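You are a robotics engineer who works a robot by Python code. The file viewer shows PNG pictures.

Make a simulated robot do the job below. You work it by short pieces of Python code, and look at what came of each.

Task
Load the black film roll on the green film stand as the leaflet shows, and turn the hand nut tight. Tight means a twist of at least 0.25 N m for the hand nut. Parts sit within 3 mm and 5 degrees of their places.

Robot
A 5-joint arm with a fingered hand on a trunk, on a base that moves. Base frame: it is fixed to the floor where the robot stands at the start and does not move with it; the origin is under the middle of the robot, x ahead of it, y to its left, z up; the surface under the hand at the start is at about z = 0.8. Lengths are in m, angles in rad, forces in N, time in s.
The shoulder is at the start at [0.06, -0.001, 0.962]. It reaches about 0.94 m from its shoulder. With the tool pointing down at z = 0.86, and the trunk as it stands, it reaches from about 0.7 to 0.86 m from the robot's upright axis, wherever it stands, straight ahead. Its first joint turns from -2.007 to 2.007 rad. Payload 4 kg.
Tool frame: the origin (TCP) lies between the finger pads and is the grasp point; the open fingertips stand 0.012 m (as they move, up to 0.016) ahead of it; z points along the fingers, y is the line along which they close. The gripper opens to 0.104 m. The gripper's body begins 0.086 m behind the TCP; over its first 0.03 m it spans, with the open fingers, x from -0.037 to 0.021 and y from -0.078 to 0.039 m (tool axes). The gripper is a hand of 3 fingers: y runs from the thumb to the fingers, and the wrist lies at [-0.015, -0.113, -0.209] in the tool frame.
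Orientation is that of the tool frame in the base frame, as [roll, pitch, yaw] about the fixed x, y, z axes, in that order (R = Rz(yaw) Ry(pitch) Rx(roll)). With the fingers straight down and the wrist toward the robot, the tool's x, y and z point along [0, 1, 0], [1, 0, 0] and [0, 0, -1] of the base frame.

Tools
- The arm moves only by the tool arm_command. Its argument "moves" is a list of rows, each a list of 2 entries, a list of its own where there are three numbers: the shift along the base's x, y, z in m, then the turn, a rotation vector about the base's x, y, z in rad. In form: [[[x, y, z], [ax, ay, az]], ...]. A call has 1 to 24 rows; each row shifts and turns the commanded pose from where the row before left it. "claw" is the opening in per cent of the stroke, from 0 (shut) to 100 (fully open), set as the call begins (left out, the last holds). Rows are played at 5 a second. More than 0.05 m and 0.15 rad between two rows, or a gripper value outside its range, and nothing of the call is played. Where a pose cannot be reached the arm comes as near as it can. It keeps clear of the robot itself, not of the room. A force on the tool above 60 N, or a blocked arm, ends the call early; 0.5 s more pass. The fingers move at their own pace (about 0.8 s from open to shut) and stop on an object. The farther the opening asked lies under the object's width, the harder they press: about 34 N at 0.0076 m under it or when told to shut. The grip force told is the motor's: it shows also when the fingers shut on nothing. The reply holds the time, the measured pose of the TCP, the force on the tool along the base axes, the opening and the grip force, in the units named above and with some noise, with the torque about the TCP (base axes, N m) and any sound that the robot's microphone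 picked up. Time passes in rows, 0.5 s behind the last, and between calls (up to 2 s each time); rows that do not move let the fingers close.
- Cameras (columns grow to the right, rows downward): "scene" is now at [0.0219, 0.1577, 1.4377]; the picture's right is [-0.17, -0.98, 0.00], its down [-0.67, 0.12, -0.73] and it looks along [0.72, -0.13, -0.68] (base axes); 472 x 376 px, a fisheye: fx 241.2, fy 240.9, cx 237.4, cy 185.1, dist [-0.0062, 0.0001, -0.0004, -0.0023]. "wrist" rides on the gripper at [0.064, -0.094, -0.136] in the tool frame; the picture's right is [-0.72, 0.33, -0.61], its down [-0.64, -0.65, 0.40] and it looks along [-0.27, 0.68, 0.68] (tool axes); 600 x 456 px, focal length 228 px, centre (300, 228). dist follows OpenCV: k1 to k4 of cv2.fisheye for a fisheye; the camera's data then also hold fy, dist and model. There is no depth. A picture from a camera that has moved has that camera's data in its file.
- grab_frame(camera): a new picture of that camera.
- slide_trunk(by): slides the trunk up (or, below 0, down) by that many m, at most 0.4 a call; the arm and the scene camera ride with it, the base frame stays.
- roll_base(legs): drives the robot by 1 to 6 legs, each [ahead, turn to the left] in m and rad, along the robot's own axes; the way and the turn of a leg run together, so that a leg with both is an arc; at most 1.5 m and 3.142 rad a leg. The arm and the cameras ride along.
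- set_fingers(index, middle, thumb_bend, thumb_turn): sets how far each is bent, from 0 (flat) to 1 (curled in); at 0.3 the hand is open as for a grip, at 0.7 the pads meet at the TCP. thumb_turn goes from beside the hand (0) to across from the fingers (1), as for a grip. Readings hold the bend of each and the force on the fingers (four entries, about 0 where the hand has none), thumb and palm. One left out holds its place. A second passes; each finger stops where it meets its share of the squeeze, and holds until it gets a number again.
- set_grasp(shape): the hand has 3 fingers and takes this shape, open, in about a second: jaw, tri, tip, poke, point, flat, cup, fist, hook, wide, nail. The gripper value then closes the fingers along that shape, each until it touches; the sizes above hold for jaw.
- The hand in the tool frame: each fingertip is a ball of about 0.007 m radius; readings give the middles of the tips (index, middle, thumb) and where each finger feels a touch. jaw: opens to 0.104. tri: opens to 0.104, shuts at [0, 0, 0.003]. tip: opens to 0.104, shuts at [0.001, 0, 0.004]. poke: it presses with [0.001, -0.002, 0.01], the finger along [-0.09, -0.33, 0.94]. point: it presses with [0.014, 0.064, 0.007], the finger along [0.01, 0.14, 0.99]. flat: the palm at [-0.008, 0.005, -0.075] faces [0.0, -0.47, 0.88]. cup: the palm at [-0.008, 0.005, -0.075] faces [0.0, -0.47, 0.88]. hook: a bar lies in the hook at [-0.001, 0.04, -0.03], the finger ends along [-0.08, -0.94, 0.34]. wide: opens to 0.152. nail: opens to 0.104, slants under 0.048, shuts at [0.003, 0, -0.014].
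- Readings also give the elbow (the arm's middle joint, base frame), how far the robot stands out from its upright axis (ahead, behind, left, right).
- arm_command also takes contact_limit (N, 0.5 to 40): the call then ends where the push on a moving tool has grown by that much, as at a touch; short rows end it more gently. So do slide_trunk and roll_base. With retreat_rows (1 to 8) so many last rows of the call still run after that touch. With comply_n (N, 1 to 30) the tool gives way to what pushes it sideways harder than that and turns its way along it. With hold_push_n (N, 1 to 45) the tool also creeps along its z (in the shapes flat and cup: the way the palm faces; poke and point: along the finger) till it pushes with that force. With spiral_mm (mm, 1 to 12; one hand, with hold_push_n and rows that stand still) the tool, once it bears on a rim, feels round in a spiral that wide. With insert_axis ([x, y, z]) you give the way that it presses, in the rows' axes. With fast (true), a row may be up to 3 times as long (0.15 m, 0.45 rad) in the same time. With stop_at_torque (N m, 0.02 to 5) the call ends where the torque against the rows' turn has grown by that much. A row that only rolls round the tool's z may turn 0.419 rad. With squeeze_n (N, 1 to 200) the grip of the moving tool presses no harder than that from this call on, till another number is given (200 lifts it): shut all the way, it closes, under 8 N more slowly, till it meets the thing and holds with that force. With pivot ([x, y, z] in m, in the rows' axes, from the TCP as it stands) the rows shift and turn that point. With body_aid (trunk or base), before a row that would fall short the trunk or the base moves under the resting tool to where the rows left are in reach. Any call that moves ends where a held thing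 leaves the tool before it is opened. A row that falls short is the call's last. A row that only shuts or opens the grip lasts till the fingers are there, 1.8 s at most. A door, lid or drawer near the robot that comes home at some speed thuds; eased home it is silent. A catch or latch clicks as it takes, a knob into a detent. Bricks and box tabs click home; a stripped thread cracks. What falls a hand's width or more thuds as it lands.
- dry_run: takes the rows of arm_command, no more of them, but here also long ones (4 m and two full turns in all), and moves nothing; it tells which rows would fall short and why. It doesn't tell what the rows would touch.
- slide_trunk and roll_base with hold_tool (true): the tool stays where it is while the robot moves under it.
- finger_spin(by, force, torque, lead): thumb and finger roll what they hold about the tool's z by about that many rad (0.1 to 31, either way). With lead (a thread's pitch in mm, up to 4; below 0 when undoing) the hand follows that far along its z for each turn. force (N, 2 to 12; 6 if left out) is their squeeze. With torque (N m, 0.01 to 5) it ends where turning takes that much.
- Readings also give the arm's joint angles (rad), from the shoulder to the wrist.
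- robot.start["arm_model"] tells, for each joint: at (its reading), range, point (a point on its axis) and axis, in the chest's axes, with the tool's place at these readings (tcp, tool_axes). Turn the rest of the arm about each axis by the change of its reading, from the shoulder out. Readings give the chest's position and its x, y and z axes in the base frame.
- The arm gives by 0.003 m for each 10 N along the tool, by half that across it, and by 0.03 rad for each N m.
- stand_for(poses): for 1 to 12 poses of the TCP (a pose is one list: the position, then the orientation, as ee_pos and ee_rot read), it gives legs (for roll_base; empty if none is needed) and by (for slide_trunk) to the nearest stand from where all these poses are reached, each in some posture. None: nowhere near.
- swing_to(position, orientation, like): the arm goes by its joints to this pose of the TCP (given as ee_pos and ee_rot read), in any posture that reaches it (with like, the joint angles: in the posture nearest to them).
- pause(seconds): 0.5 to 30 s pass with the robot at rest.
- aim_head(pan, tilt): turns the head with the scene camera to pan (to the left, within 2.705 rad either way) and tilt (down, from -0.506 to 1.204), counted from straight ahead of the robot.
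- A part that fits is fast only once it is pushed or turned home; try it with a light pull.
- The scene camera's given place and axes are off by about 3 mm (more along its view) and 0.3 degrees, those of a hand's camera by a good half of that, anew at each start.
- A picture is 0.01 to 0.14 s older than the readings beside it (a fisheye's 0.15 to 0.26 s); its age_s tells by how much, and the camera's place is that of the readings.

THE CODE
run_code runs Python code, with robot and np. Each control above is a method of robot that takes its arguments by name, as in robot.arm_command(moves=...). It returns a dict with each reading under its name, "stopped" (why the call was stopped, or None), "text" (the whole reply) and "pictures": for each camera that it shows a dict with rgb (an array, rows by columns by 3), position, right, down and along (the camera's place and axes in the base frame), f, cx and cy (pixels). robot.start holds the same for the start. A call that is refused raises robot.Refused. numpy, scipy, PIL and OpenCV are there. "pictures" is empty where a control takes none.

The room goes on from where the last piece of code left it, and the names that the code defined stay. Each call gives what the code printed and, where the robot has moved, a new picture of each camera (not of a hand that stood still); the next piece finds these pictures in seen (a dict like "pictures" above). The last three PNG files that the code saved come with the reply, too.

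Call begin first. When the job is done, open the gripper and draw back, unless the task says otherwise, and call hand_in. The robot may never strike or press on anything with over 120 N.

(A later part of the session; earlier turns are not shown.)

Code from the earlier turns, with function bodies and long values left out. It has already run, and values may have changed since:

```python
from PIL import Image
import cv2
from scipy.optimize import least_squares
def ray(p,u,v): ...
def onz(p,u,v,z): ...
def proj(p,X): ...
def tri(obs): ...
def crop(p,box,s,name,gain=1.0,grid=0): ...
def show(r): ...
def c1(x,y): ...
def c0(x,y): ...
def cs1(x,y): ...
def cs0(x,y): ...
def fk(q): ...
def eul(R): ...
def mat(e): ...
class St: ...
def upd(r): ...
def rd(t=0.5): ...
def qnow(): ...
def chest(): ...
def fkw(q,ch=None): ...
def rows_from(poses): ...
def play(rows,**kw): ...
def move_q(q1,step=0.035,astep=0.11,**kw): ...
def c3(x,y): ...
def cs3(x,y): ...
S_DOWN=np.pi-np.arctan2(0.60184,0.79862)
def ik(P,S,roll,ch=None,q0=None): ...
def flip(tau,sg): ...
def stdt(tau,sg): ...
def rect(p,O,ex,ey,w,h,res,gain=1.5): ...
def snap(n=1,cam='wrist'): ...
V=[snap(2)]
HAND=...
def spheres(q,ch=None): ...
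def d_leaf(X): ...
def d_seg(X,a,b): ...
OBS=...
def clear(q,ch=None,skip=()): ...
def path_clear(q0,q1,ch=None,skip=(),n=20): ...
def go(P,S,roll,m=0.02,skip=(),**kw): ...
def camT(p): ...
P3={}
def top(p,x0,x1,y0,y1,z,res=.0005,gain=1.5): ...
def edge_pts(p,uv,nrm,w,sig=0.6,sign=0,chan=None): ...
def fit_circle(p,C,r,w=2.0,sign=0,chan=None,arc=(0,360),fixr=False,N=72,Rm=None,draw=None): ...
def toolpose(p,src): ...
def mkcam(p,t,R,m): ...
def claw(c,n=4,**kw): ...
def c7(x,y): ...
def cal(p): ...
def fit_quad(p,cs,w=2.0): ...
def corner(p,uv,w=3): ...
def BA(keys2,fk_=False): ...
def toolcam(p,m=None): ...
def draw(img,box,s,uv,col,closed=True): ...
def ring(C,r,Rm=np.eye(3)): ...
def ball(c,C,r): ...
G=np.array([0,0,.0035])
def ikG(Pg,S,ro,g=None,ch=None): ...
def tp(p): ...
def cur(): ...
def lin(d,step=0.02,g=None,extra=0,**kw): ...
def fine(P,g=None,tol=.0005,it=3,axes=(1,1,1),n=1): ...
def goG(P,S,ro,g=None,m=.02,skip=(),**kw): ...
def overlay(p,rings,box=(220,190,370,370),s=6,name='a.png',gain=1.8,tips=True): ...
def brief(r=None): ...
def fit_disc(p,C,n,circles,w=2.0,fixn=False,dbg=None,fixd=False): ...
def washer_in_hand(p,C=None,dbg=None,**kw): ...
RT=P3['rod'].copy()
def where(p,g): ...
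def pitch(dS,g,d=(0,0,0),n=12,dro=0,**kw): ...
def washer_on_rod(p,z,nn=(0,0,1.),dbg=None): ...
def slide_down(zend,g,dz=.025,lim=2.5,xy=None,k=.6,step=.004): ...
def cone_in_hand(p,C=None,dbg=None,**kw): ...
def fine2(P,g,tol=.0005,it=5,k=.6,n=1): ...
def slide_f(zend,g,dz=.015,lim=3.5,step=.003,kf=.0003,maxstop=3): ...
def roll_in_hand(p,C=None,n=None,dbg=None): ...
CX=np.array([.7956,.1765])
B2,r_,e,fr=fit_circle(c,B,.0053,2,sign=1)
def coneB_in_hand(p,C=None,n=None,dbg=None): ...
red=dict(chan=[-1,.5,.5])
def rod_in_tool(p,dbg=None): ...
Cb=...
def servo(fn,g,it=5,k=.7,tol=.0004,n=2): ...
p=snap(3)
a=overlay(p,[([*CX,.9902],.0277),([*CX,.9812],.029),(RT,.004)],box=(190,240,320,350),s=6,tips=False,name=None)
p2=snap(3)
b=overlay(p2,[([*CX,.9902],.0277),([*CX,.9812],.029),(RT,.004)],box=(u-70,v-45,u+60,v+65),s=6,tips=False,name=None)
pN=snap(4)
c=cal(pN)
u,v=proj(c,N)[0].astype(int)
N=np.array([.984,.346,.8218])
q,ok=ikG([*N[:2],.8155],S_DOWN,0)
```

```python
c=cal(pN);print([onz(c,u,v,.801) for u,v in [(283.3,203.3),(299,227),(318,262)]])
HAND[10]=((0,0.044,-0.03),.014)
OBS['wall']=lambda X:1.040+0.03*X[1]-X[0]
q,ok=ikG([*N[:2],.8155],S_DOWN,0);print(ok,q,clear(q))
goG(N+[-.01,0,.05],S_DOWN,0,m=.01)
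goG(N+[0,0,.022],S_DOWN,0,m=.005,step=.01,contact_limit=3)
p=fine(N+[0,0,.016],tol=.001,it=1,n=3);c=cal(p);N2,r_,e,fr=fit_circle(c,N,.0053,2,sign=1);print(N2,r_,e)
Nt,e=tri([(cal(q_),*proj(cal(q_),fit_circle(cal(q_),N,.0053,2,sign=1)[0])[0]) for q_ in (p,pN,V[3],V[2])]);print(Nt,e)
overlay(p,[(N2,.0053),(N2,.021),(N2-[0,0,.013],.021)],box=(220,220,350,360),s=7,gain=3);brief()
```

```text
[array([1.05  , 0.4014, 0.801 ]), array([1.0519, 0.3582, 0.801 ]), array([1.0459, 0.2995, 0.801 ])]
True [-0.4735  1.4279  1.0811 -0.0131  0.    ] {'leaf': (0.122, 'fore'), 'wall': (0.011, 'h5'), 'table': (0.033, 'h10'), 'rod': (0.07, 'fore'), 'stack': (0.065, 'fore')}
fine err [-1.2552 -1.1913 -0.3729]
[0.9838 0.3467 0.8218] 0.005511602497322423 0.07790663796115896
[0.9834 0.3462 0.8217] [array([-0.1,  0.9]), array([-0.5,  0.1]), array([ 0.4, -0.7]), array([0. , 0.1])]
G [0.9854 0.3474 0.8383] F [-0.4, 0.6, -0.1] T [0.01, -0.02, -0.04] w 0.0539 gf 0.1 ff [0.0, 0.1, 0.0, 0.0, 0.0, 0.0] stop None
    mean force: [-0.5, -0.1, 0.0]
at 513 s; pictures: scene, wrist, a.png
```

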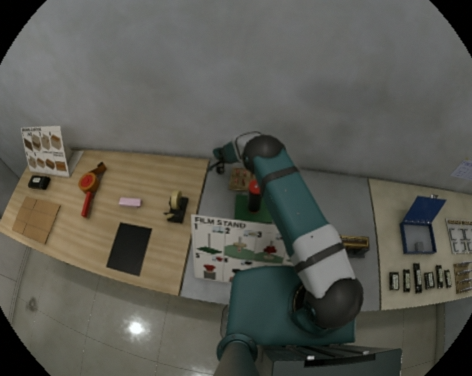

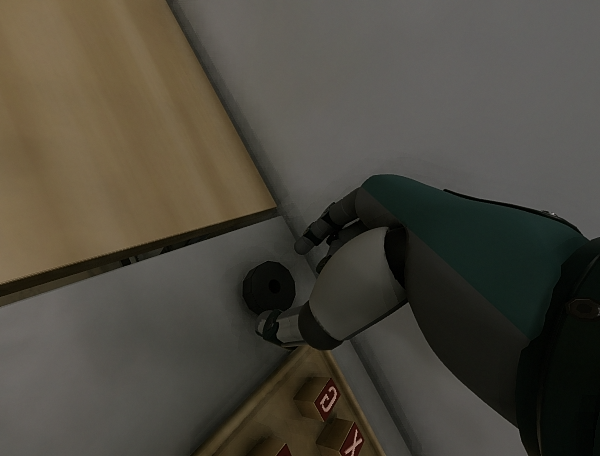

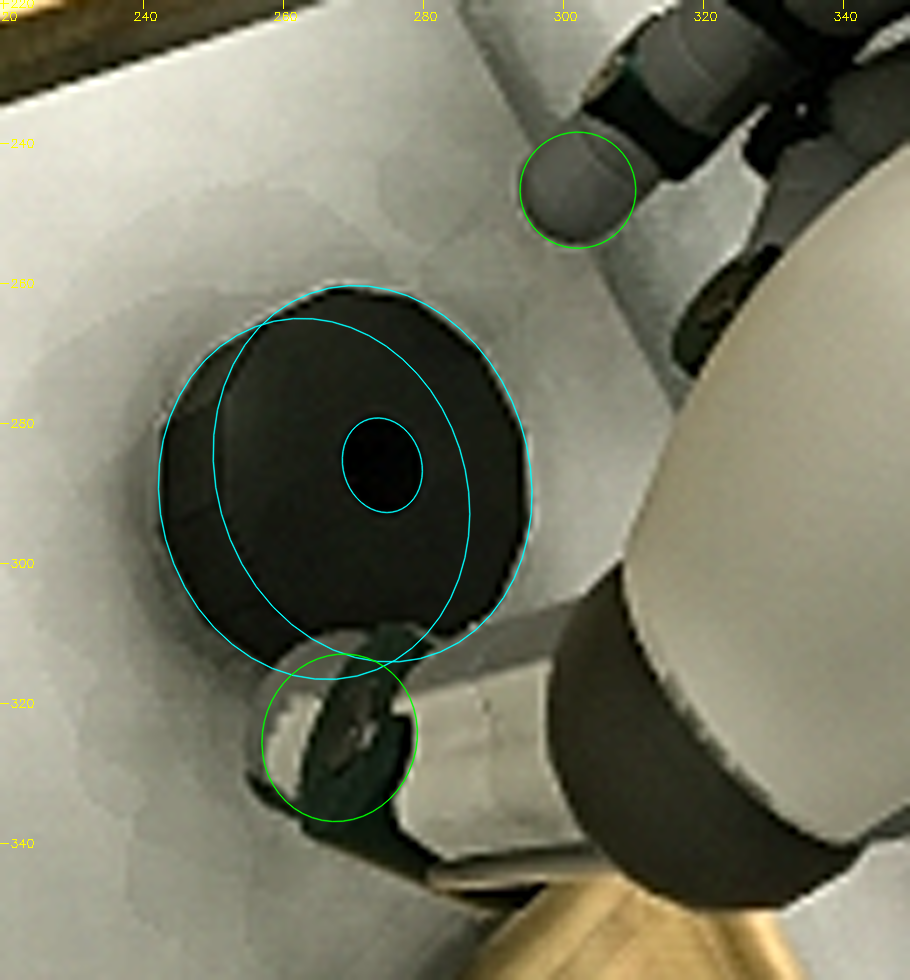

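```python
N=np.array([.9837,.3464,.8218])
X=where(p,G);r=lin([N[0]-X[0],N[1]-X[1],.8160-X[2]],step=.004,contact_limit=2.5);brief()
NCIRC=[(.0207,0,[(5,45),(85,120)],dict(sign=1)),(.0207,-.0135,[(150,215)],dict(sign=1)),(.0054,0,[(0,360)],dict(sign=1))]
def nut_in_hand(p,C=None,n=None,dbg=None,**kw):
    t,R=tp(p);up=R.T@[0,0,1.]
    if C is None: C=R.T@(N-t)
    C,n,e,dr=fit_disc(p,C,up if n is None else n,NCIRC,dbg=dbg,w=2.5,**kw);print('top',C*1000,'world',t+R@C,'normal',R@n,round(e,2));return C,n
p0=snap(4);print(where(p0,G));Cn0,nn0=nut_in_hand(p0,fixn=True,fixd=True)
if np.linalg.norm(Cn0[:2])>.0008:
    t,R=tp(p0);e=R@np.r_[Cn0[:2],0];lin([e[0]*.8,e[1]*.8,0]);p0=snap(4);print(where(p0,G));Cn0,nn0=nut_in_hand(p0,fixn=True,fixd=True)
nut_in_hand(p0,dbg='b.png')
r=claw(0,n=8,squeeze_n=6);brief();print(r['fingertips'])
lin([0,0,.01],step=.003);brief()
p1=snap(4);Cn,nn=nut_in_hand(p1,Cn0,dbg='a.png')
```

```text
G [0.9836 0.3451 0.8158] F [-0.3, 0.6, -0.1] T [0.0, -0.02, -0.01] w 0.0539 gf 0.0 ff [0.0, 0.1, 0.1, 0.1, 0.0, 0.0] stop None
[0.9832 0.3455 0.8157]
top [ 0.2639  0.5686 -2.5549] world [0.9836 0.346  0.8218] normal [ 0.0001 -0.      1.    ] 0.1
top [ 0.3226  0.4826 -2.7459] world [0.9835 0.346  0.822 ] normal [ 0.0297 -0.0082  0.9995] 0.09
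G [0.9837 0.3453 0.8159] F [-0.1, -1.0, -0.6] T [0.02, -0.01, 0.02] w 0.0344 gf 5.9 ff [6.3, 0.1, 0.0, 0.0, 6.3, 0.0] stop None
    mean force: [-0.09, 0.01, 0.04]
    touch: [[0.0003, 0.0189, 0.0043], -, [0.0, -0.0219, 0.0031]]
[[-0.0004, 0.0241, 0.0034], [-0.0097, -0.0033, -0.0589], [0.0004, -0.0271, 0.003]]
G [0.9837 0.3451 0.8269] F [0.2, -0.3, -0.8] T [0.01, -0.01, -0.02] w 0.0344 gf 5.8 ff [6.3, 0.0, 0.1, 0.0, 6.3, 0.0] stop None
    touch: [[-0.0003, 0.0186, 0.0042], -, [-0.0001, -0.0221, 0.003]]
top [ 0.3477 -0.4714 -2.919 ] world [0.9829 0.3453 0.833 ] normal [0.0235 0.0122 0.9996] 0.08
at 519 s; pictures: scene, wrist, b.png, a.png
```

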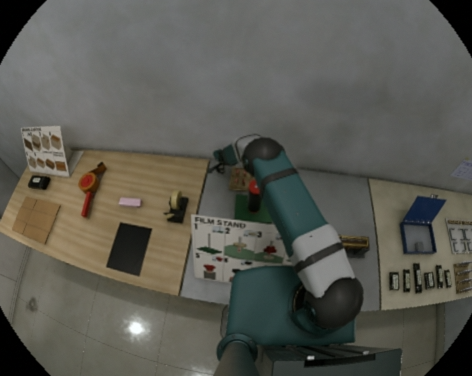

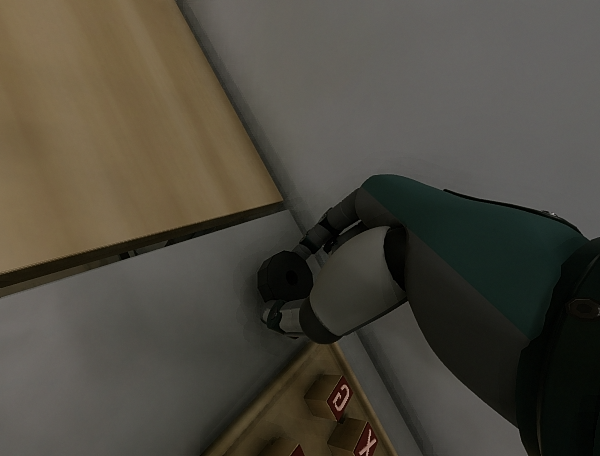

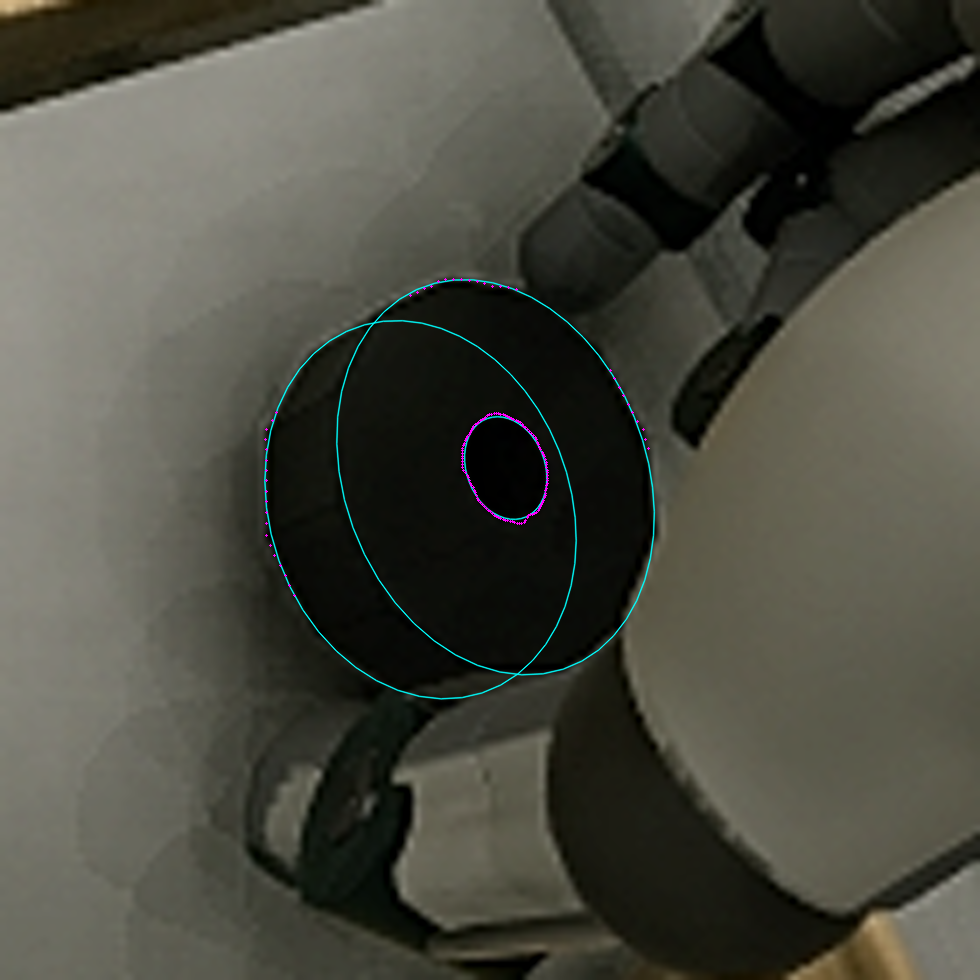

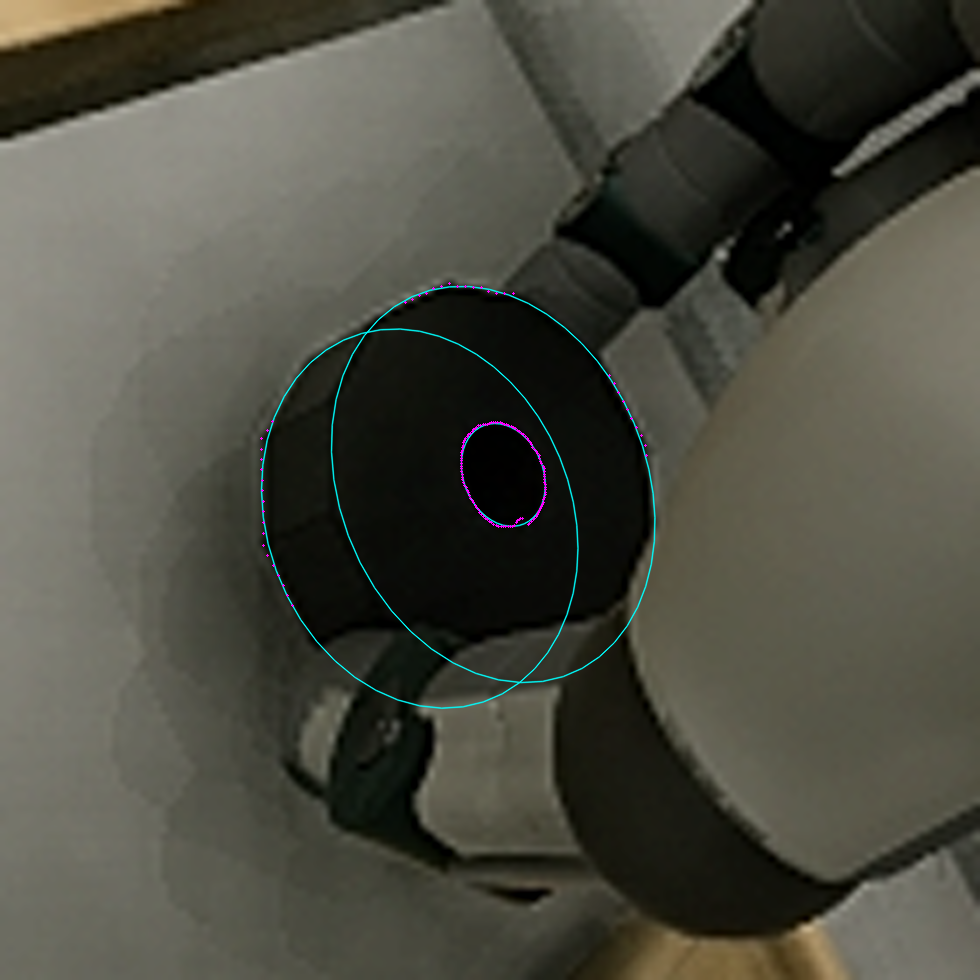

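```python
lin([-.04,0,.08],step=.012)
goG([.88,.29,1.05],S_DOWN,0,step=.02,m=.01)
goG([.80,.135,1.045],S_DOWN,0,step=.015,m=.01)
p=snap(4);Cn,nn=nut_in_hand(p,Cn);brief();c=cal(p)
print('rod',fit_circle(c,RT,.0037,1.5,arc=(-60,120),sign=0))
BC2=[(.0277,0,[(10,120)],red),(.0277,-.009,[(160,290)],red)]
t,R=tp(p);C,n,e,dr=fit_disc(p,R.T@([*CX,.9902]-t),R.T@[0,0,1.],BC2,fixn=True,fixd=True);print('coneB',t+R@C,e)
u,v=proj(c,RT)[0].astype(int)
overlay(p,[([*CX,.9902],.0277),([*CX,.9812],.0277),(RT,.004)],box=(u-55,v-45,u+105,v+65),s=7,tips=False);
```

```text
top [ 0.458  -0.4831 -3.0626] world [0.7995 0.1354 1.0517] normal [0.0253 0.0157 0.9996] 0.09
G [0.8005 0.1352 1.0454] F [0.3, 0.3, -1.0] T [0.01, -0.01, 0.03] w 0.0344 gf 6.8 ff [6.8, 0.0, 0.0, 0.1, 6.8, 0.0] stop None
    mean force: [0.44, -0.04, -0.45]
    touch: [[-0.0004, 0.0195, 0.0032], -, [0.0003, -0.0221, 0.003]]
rod (array([0.7964, 0.1764, 0.9977]), np.float64(0.003985957855917534), np.float64(0.036237278518182814), np.float64(1.0))
coneB [0.7964 0.1764 0.9902] 0.09460936458478242
at 527 s; pictures: scene, wrist, a.png
```

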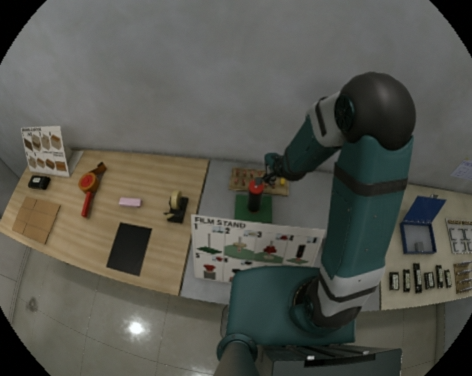

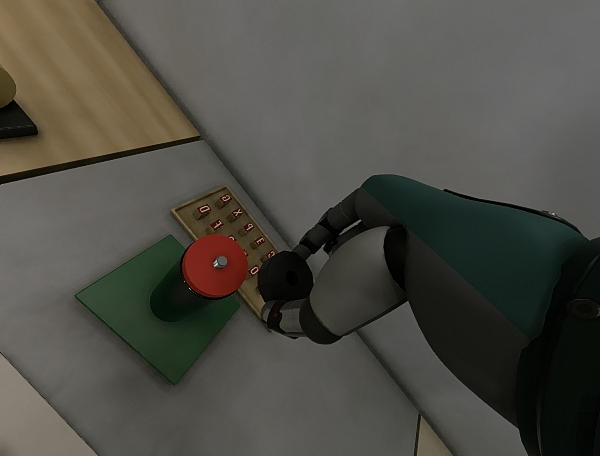

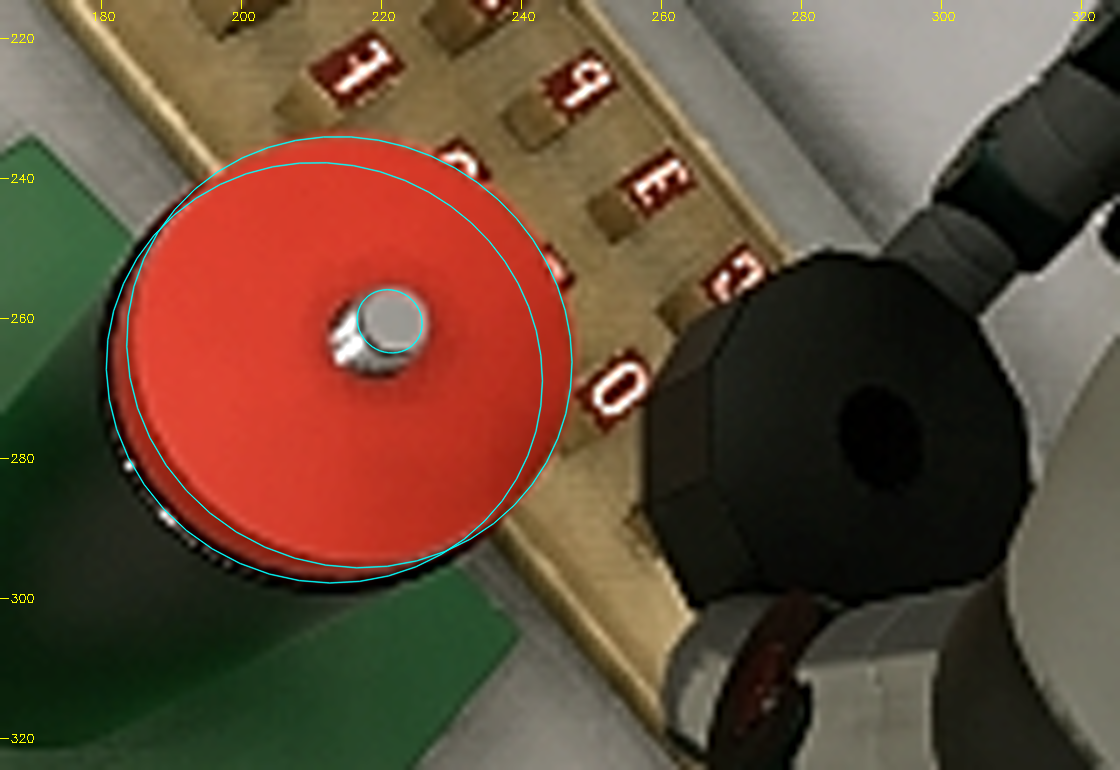

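```python
C_,n0f=nut_in_hand(p0,Cn0);up0=tp(p0)[1].T@[0,0,1.]
nn2=nn-(n0f-up0);nn2/=np.linalg.norm(nn2);print(nn2,tp(p)[1]@nn2)
gn=np.array([.00035,-.0004,-.0028])-.021*nn2;print(gn)
BC3=[(.0277,-.009,[(135,250)],red)]
def rod_in_tool2(p,dbg=None):
    t,R=tp(p);up=R.T@[0,0,1.];C=R.T@(np.array([.7958,.1765,.9902])-t)
    C2,n,e,dr=fit_disc(p,C,up,BC3+[(.0277,0,[(100,118)],red)],w=2,fixn=True,fixd=True,dbg=dbg);return C2+.0075*up
print('check',tp(p)[0]+tp(p)[1]@rod_in_tool2(p))
goG(RT+[0,0,.012],S_DOWN,0,g=gn,step=.01,skip=('rod','stack'))
X=where(snap(),gn);lin(RT+[0,0,.003]-X,g=gn,step=.003)
p=servo(rod_in_tool2,gn,tol=.0004,n=3);rod_in_tool2(p,dbg='a.png')
```

```text
top [ 0.3226  0.4826 -2.7459] world [0.9835 0.346  0.822 ] normal [ 0.0297 -0.0082  0.9995] 0.09
[ 0.0306  0.0068 -0.9995] [-0.0017  0.0306  0.9995]
[-0.0003 -0.0005  0.0182]
check [0.7964 0.1763 0.9977]
err [-0.473   0.5098 -3.6321]
err [-0.5002  0.5116 -3.6204]
err [ 0.7915 -0.026  -3.6984]
err [-0.0838 -0.2833 -3.9017]
at 533 s; pictures: scene, wrist, a.png
```

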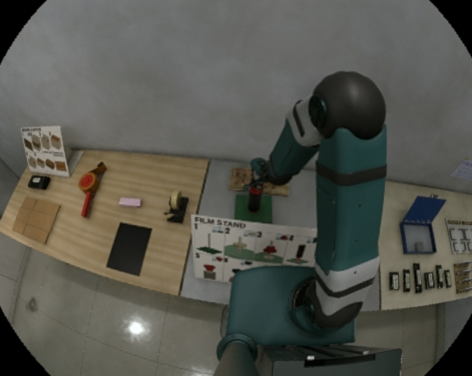

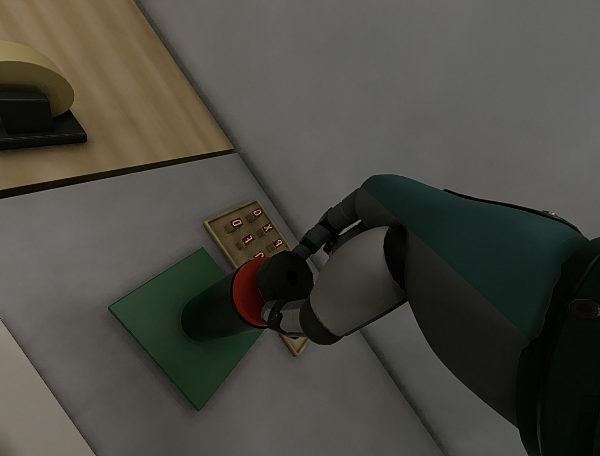

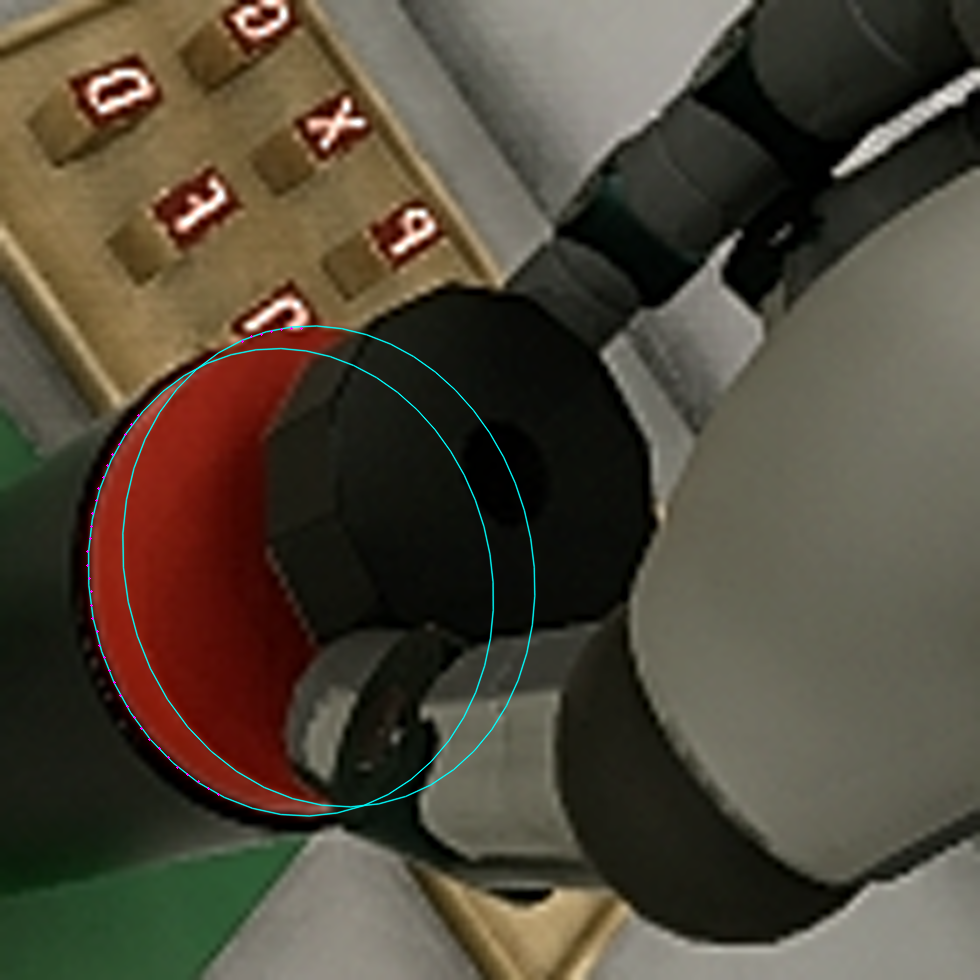

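```python
r=lin([0,0,-.010],step=.0007,contact_limit=2.5);brief();print(r['text'][-400:])
p=snap(4);brief();t,R=tp(p);print('rod rel. hub',R@(rod_in_tool2(p)-gn)*1000);Cn1,nn1=nut_in_hand(p,Cn,dbg='a.png')
```

```text
STOPPED stopped in row 7: the force on the tool changed by as much as was asked; the commanded pose now lies on the row's line, as far along as the tool got
G [0.7967 0.1776 1.0113] F [0.7, -1.2, -1.2] T [-0.04, -0.01, 0.03] w 0.034 gf 6.0 ff [6.2, 0.1, 0.1, 0.1, 6.1, 0.1] stop stopped in row 7: the force on the tool changed by as much as was asked; the commanded pose now lies on the row's line, as far along as the tool got
    touch: [[-0.0006, 0.0184, 0.004], -, [0.0006, -0.0212, 0.0036]]
 0.196]
robot x, y, heading: [0.3084, 0.0234, -0.011]
stands out: [0.533, 0.286, 0.326, 0.326]
chest position: [0.3103, 0.0214, 1.2805]
chest axes: [[1.0, -0.0085, -0.0002], [0.0085, 1.0, 0.0001], [0.0002, -0.0001, 1.0]]
head pan, tilt: [0.099, 1.002]
stopped in row 7: the force on the tool changed by as much as was asked; the commanded pose now lies on the row's line, as far along as the tool got
G [0.7967 0.1776 1.0113] F [-0.2, -1.8, -1.0] T [0.0, 0.01, -0.02] w 0.034 gf 6.3 ff [6.3, 0.0, 0.0, 0.1, 6.1, 0.0] stop None
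    mean force: [0.68, -1.79, -1.53]
    touch: [[0.0007, 0.0187, 0.0039], -, [-0.0001, -0.0216, 0.0036]]
rod rel. hub [ 0.1241 -0.0764  0.3732]
top [-1.3247  0.9855 -1.1772] world [0.7976 0.1765 1.0167] normal [0.0222 0.0046 0.9997] 0.1
at 536 s; pictures: scene, wrist, a.png
```

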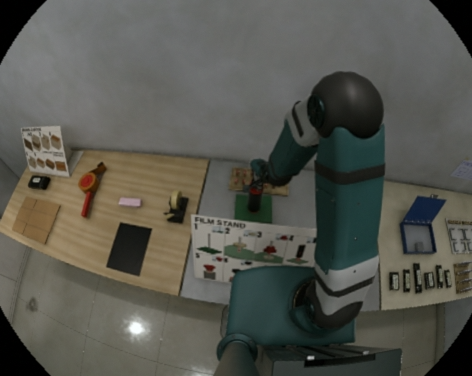

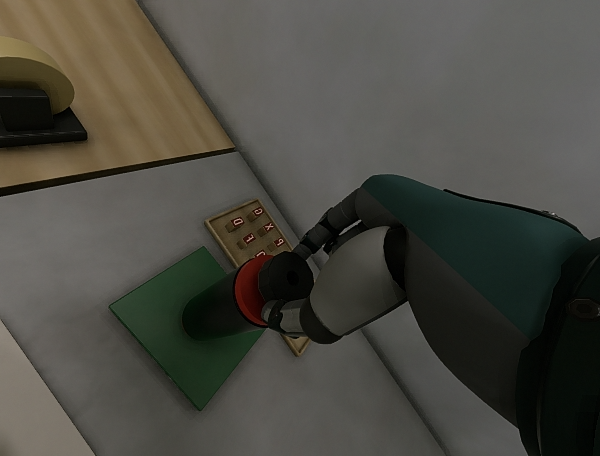

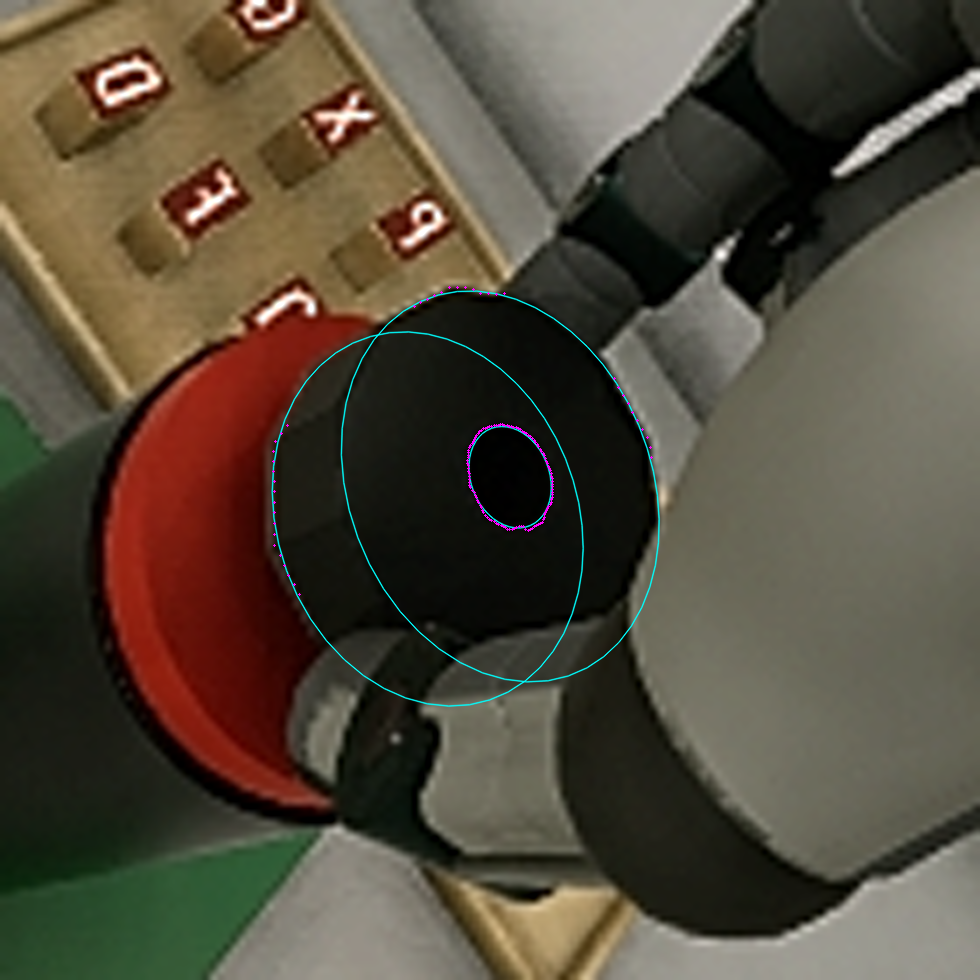

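```python
for i in range(4):
    r=rd(1.5);F=np.array(r['mean force']);print(F,cur()[0])
    if np.linalg.norm(F[:2])<.7 and F[2]>-.5: break
    lin(np.clip(F*.0003,-.0006,.0006))
c=cal(V[10]);box=(35,140,95,195);im=crop(V[10],box,14,None,1.5)
o=c['position'];d=o[:2]-RT[:2];d/=np.linalg.norm(d);e=np.array([-d[1],d[0]])
for k in range(10):
    X=np.array([*(P3['rod'][:2]+.005*d),.9977-.0015*k]);u=proj(c,X)[0];cv2.circle(im,tuple(int(x) for x in (u-box[:2]+.5)*14),3,(255,0,0),-1)
Image.fromarray(im).save('a.png')
```

```text
[ 0.73 -2.12 -1.38] [0.7967 0.1777 1.0148]
[ 0.38  0.13 -0.11] [0.797  0.1764 1.0152]
at 539 s; pictures: scene, wrist, a.png
```

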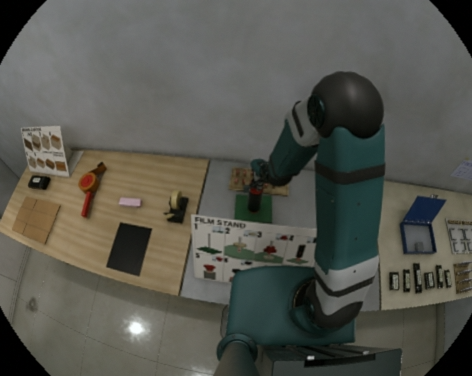

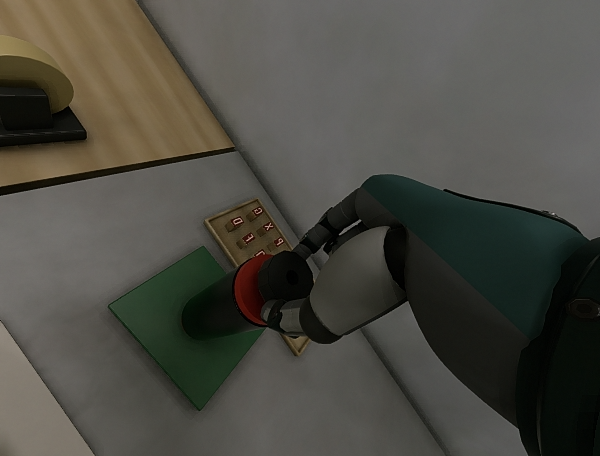

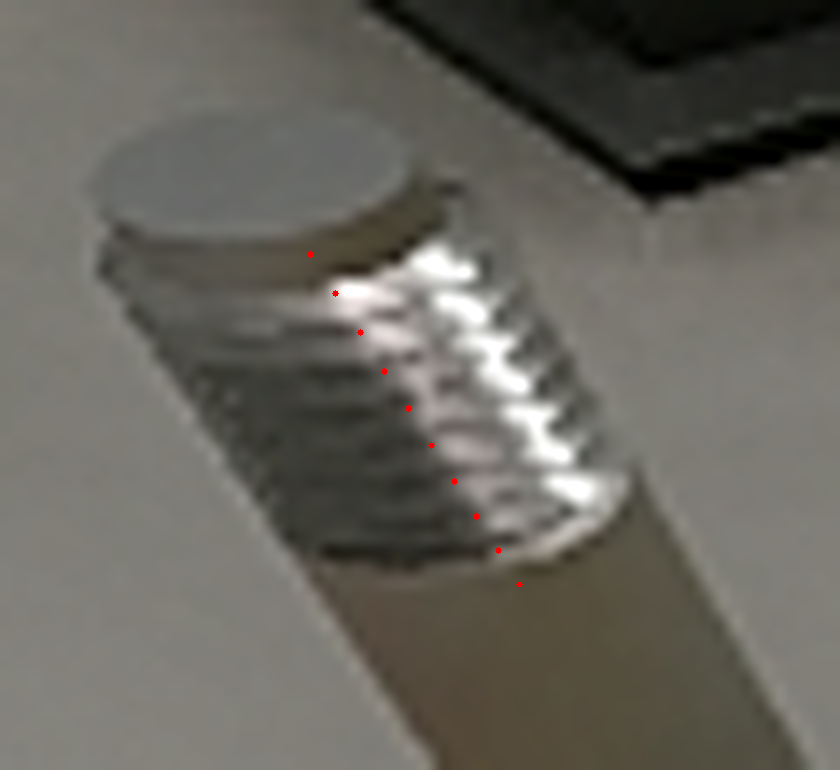

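```python
pn0=snap(3)
r=upd(robot.finger_spin(by=3.0,force=6,torque=0.1,lead=1.5));print(r['text'])
p=snap(4);brief();t,R=tp(p);print('rod in tool',rod_in_tool2(p)*1000)
Image.fromarray(np.hstack([crop(q_,(220,220,340,340),6,None,2.5) for q_ in (pn0,p)])).save('a.png')
```

```text
clock: 552.4
ee_pos: [0.797, 0.1766, 1.0144]
ee_rot: [-3.14, 0.001, 1.891]
force: [0.2, 0.3, 0.1]
torque: [-0.03, 0.03, 0.02]
grip_width: 0.0388
gripper_force: 0.0
shape: tip
bend: [0.54, 0.96, 0.58, 1.0]
finger forces: [0.1, 0.1, 0.0, 0.0, 0.1, 0.0]
fingertips: [[0.0091, 0.0266, 0.0036], [-0.0092, -0.0027, -0.0512], [-0.0082, -0.0285, 0.0048]]
joint angles: [-0.325, 0.536, 0.0, 2.32, 0.0, -0.356, 0.0]
elbow: [0.5672, 0.0815, 1.5559]
trunk travel left (down, up): [-0.794, 0.196]
robot x, y, heading: [0.3084, 0.0234, -0.011]
stands out: [0.534, 0.286, 0.326, 0.326]
chest position: [0.3101, 0.0216, 1.2805]
chest axes: [[1.0, -0.0082, 0.0], [0.0082, 1.0, -0.0001], [0.0, 0.0001, 1.0]]
head pan, tilt: [0.099, 1.002]
fingers rolled: 2.985
strokes: 6
G [0.7969 0.1766 1.0107] F [0.0, -0.3, -0.7] T [-0.04, -0.02, 0.0] w 0.0426 gf 0.1 ff [0.0, 0.1, 0.0, 0.0, 0.0, 0.0] stop None
    mean force: [-0.02, -0.23, 0.41]
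rod in tool [ 0.707  -0.7385 16.4831]
at 553 s; pictures: scene, wrist, a.png
```

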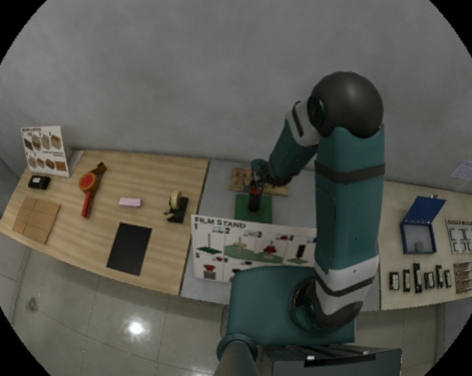

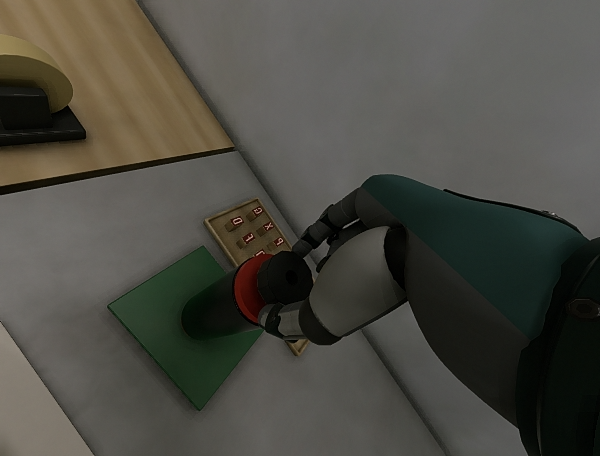

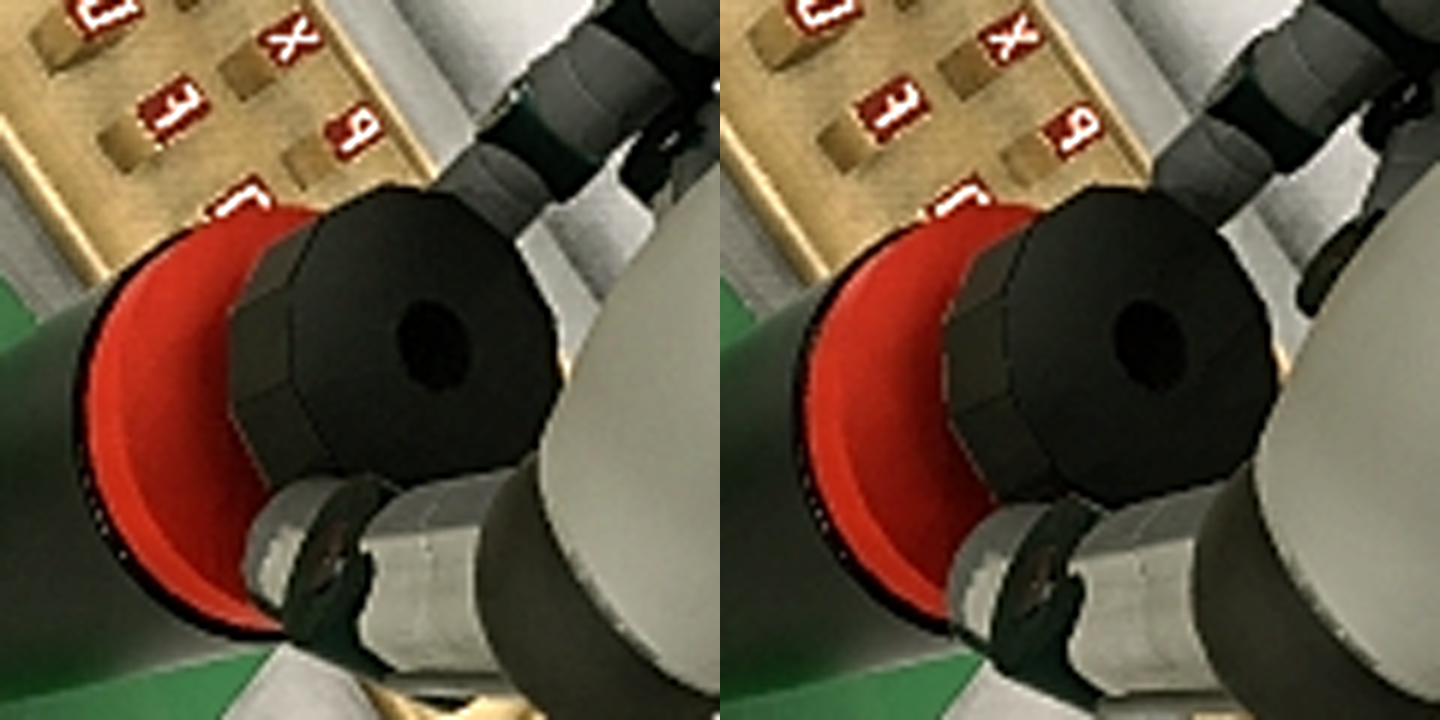

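```python
def nut_h(p,h0=None):
    t,R=tp(p);up=R.T@[0,0,1.];x=rod_in_tool2(p);tc=toolcam(p)
    C=x+up*((np.array([0,0,-.0025])-x)@up) if h0 is None else x+up*(h0-.0075)
    a=np.cross([0,1.,0],up);a/=np.linalg.norm(a);Rm=np.array([a,np.cross(up,a),up]).T
    C,r_,e,fr=fit_circle(tc,C,.0054,2.5,sign=1,Rm=Rm);o,d=ray(tc,*proj(tc,C)[0])
    k=np.linalg.lstsq(np.array([d,-up]).T,x-o,rcond=None)[0];res=o+k[0]*d-x-k[1]*up
    print('nut top above cone top mm',round((k[1]+.0075)*1000,2),'side',res*1000,'top in tool',(x+k[1]*up)*1000,'rod world',t+R@x);return k[1]+.0075
nut_h(pn0);nut_h(p)
r=upd(robot.finger_spin(by=12.0,force=6,torque=0.1,lead=1.5));print(r['text'][-200:])
p=snap(4);brief();nut_h(p);crop(p,(220,220,340,340),6,'a.png',2.5);
```

```text
nut top above cone top mm 28.7 side [ 0.0082  0.006  -0.    ] top in tool [ 0.1583 -0.2609 -3.1563] rod world [0.7962 0.1765 0.9977]
nut top above cone top mm 27.42 side [ 0.0496  0.0359 -0.0001] top in tool [ 0.7029 -0.7835 -3.4334] rod world [0.7959 0.1771 0.9977]
, 0.326, 0.326]
chest position: [0.3101, 0.0216, 1.2805]
chest axes: [[1.0, -0.0082, 0.0], [0.0082, 1.0, -0.0001], [0.0, 0.0001, 1.0]]
head pan, tilt: [0.099, 1.002]
fingers rolled: 11.973
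strokes: 22
G [0.7972 0.177  1.0079] F [-0.2, 0.0, -0.4] T [0.0, -0.02, 0.03] w 0.044 gf 0.0 ff [0.0, 0.0, 0.1, 0.1, 0.0, 0.0] stop None
    mean force: [0.03, 0.15, 0.01]
nut top above cone top mm 23.26 side [ 0.0154  0.0112 -0.    ] top in tool [ 0.6201 -1.2311 -2.0946] rod world [0.7956 0.1768 0.9977]
at 599 s; pictures: scene, wrist, a.png
```

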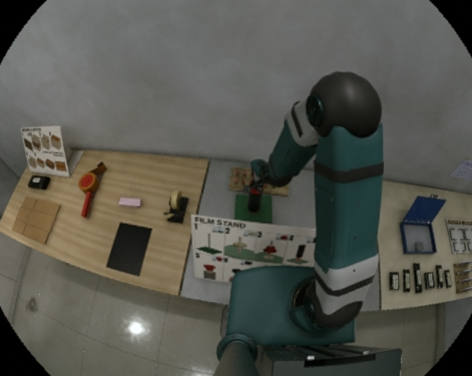

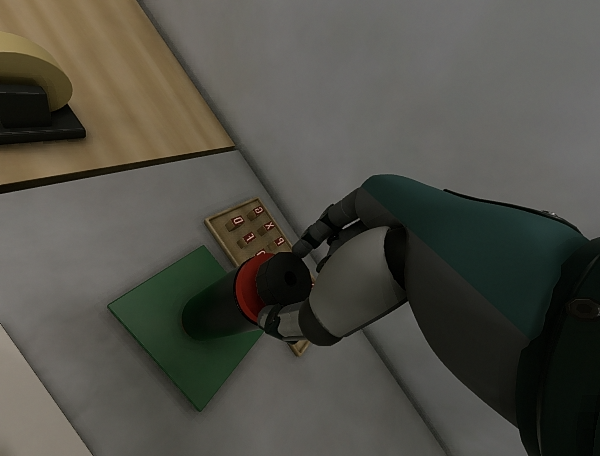

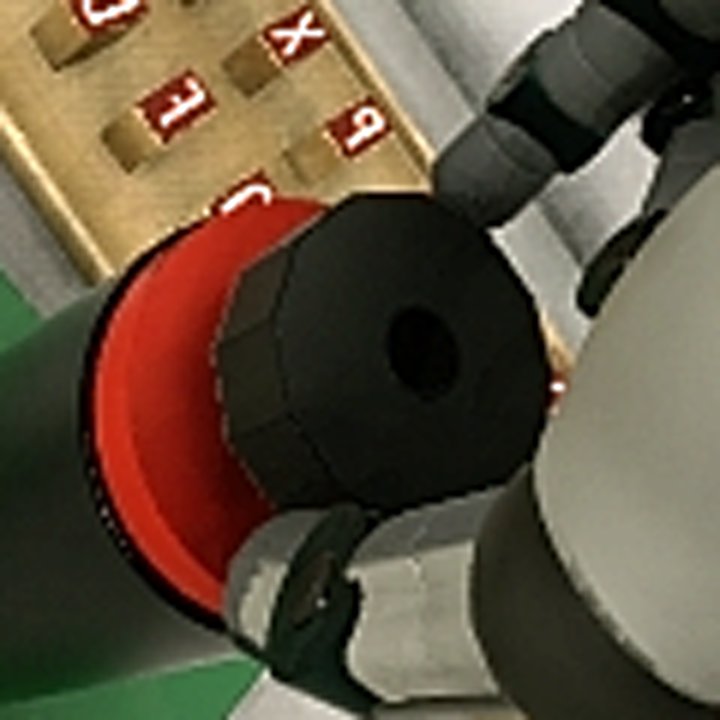

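```python
t,R=tp(p);e=R@np.array([.0005,-.0008,0]);lin([e[0],e[1],-.001])
r=upd(robot.finger_spin(by=10.0,force=6,torque=0.1,lead=1.5));print(r['stopped'],r['text'][-300:])
p=snap(4);brief();nut_h(p);crop(p,(220,220,340,340),6,'a.png',2.5);
```

```text
the twist at the wrist rose to the torque asked for , 0.0234, -0.011]
stands out: [0.535, 0.286, 0.326, 0.326]
chest position: [0.3101, 0.0216, 1.2805]
chest axes: [[1.0, -0.0084, 0.0], [0.0084, 1.0, -0.0001], [0.0, 0.0001, 1.0]]
head pan, tilt: [0.099, 1.002]
fingers rolled: 3.7
strokes: 6
stopped: the twist at the wrist rose to the torque asked for
G [0.7959 0.1764 1.0066] F [-0.3, 0.9, 0.0] T [0.01, 0.01, -0.01] w 0.0453 gf 0.0 ff [0.1, 0.0, 0.1, 0.0, 0.0, 0.0] stop None
    mean force: [0.27, 0.31, 0.12]
nut top above cone top mm 22.48 side [ 0.0429  0.0311 -0.    ] top in tool [ 0.122  -0.1808 -2.8907] rod world [0.7956 0.1767 0.9977]
at 615 s; pictures: scene, wrist, a.png
```

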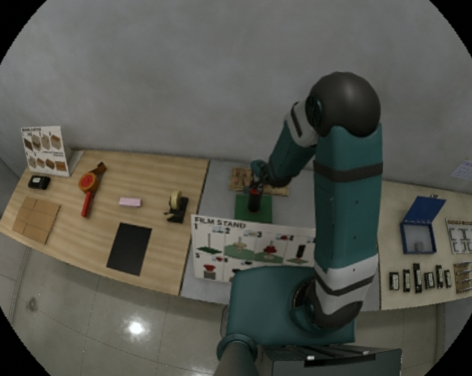

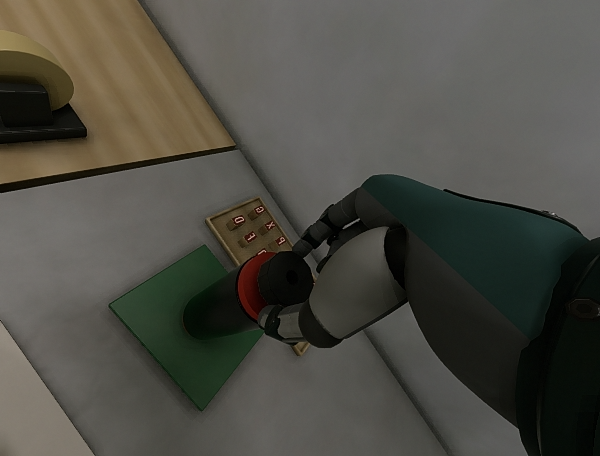

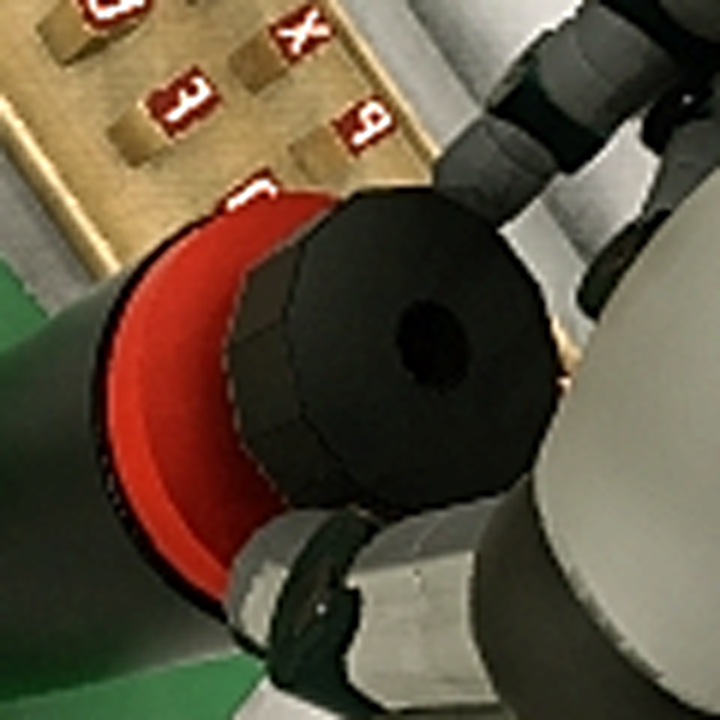

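```python
def plate_pose(p,pose0=(.7956,.1765,np.radians(2.4))):
    c=cal(p);x=np.array(pose0,float);hx,hy=.064,.0795
    def pts(x):
        Rz=np.array([[np.cos(x[2]),-np.sin(x[2])],[np.sin(x[2]),np.cos(x[2])]])
        L=np.r_[np.c_[np.linspace(-.055,.045,30),np.full(30,hy)],np.c_[np.full(30,-hx),np.linspace(-.06,.07,30)]]
        return proj(c,np.c_[L@Rz.T+x[:2],np.full(60,.815)])
    for it in range(3):
        uv=pts(x);nr=np.zeros((60,2))
        for s_ in (slice(0,30),slice(30,60)):
            d=uv[s_][-1]-uv[s_][0];n=np.array([d[1],-d[0]]);n/=np.linalg.norm(n);n*=np.sign((uv[s_][15]-proj(c,[x[0],x[1],.815])[0])@n);nr[s_]=n
        e,ok=edge_pts(p,uv,nr,4 if it==0 else 2,chan=[1,-.5,.5])
        s=least_squares(lambda x:((pts(x)-e)*nr).sum(1)[ok],x,x_scale=[1e-3,1e-3,1e-2],loss='cauchy',f_scale=.3);x=s.x
    return x[:2],round(np.degrees(x[2]),2)
def nut_angle(p):
    t,R=tp(p);h=nut_h(p);x=rod_in_tool2(p);up=R.T@[0,0,1.];tc=toolcam(p);C=x+(h-.0075)*up
    th=np.radians(np.arange(0,360,1.5));D=np.c_[np.cos(th),np.sin(th),0*th]@R
    rs=[];ths=[]
    for hh,arcs in ((0,[(-15,48),(88,120)]),(-.0135,[(150,212)])):
        cc=C+hh*up;uv=proj(tc,cc+.0207*D);uc=proj(tc,cc);ang=np.degrees(np.arctan2(-(uv-uc)[:,1],(uv-uc)[:,0]))
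        m=np.zeros(len(th),bool)
        for a0,a1 in arcs: m|=((ang-a0)%360)<=(a1-a0)
        dr=(proj(tc,cc+.0217*D)-uv)[m];L=np.linalg.norm(dr,axis=1);e,ok=edge_pts(p,uv[m],dr/L[:,None],2.5,sign=1)
        rr=((e-uv[m])*dr).sum(1)/L**2;ths.append(th[m][ok]);rs.append(rr[ok]-np.polyval(np.polyfit(np.cos(th[m][ok]-th[m][ok][0]),rr[ok],1),np.cos(th[m][ok]-th[m][ok][0])))
    th=np.concatenate(ths);rs=np.concatenate(rs);z=(rs*np.exp(12j*th)).mean();return round(np.degrees(np.angle(z))/12,1),round(abs(z),2)
print(plate_pose(pn0),plate_pose(p),nut_angle(p));ps=p
r=upd(robot.finger_spin(by=1.5,force=12,torque=0.33,lead=1.5));print(r['stopped'],r['text'])
p=snap(4);brief();print(plate_pose(p),nut_angle(p))
Image.fromarray(np.hstack([crop(q_,(220,220,340,340),6,None,2.5) for q_ in (ps,p)])).save('a.png')
```

```text
nut top above cone top mm 22.48 side [ 0.0429  0.0311 -0.    ] top in tool [ 0.122  -0.1808 -2.8907] rod world [0.7956 0.1767 0.9977]
(array([0.7943, 0.1769]), np.float64(2.61)) (array([0.794, 0.177]), np.float64(2.71)) (np.float64(-13.9), np.float64(0.13))
it turns too hard, or the strokes slip, at about 0.05 N m clock: 651.5
ee_pos: [0.7954, 0.1823, 1.0079]
ee_rot: [-3.137, 0.021, 1.933]
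force: [0.4, 0.7, 0.3]
torque: [0.03, 0.03, -0.03]
grip_width: 0.0605
gripper_force: 0.0
shape: tip
bend: [0.47, 0.93, 0.46, 1.0]
finger forces: [0.1, 0.1, 0.0, 0.0, 0.0, 0.0]
fingertips: [[-0.0004, 0.0376, 0.0041], [-0.0095, -0.0038, -0.0474], [0.0, -0.0381, 0.0031]]
joint angles: [-0.342, 0.553, 0.0, 2.316, 0.0, -0.372, -0.033]
elbow: [0.5678, 0.0905, 1.5484]
trunk travel left (down, up): [-0.794, 0.196]
robot x, y, heading: [0.3084, 0.0234, -0.011]
stands out: [0.536, 0.286, 0.326, 0.326]
chest position: [0.31, 0.0218, 1.2805]
chest axes: [[1.0, -0.0084, 0.0], [0.0084, 1.0, -0.0003], [0.0, 0.0003, 1.0]]
head pan, tilt: [0.099, 1.002]
fingers rolled: 1.047
strokes: 2
stopped: it turns too hard, or the strokes slip, at about 0.05 N m
G [0.7952 0.1826 1.0048] F [0.4, 0.1, -0.2] T [0.01, 0.0, -0.02] w 0.0605 gf 0.1 ff [0.0, 0.1, 0.0, 0.0, 0.0, 0.0] stop None
    mean force: [-0.04, 0.29, -0.19]
nut top above cone top mm 22.52 side [ 0.123   0.1022 -0.0026] top in tool [-6.0959 -0.8793 -3.9986] rod world [0.7959 0.177  0.9977]
(array([0.7942, 0.1772]), np.float64(2.59)) (np.float64(-5.1), np.float64(0.14))
at 652 s; pictures: scene, wrist, a.png
```

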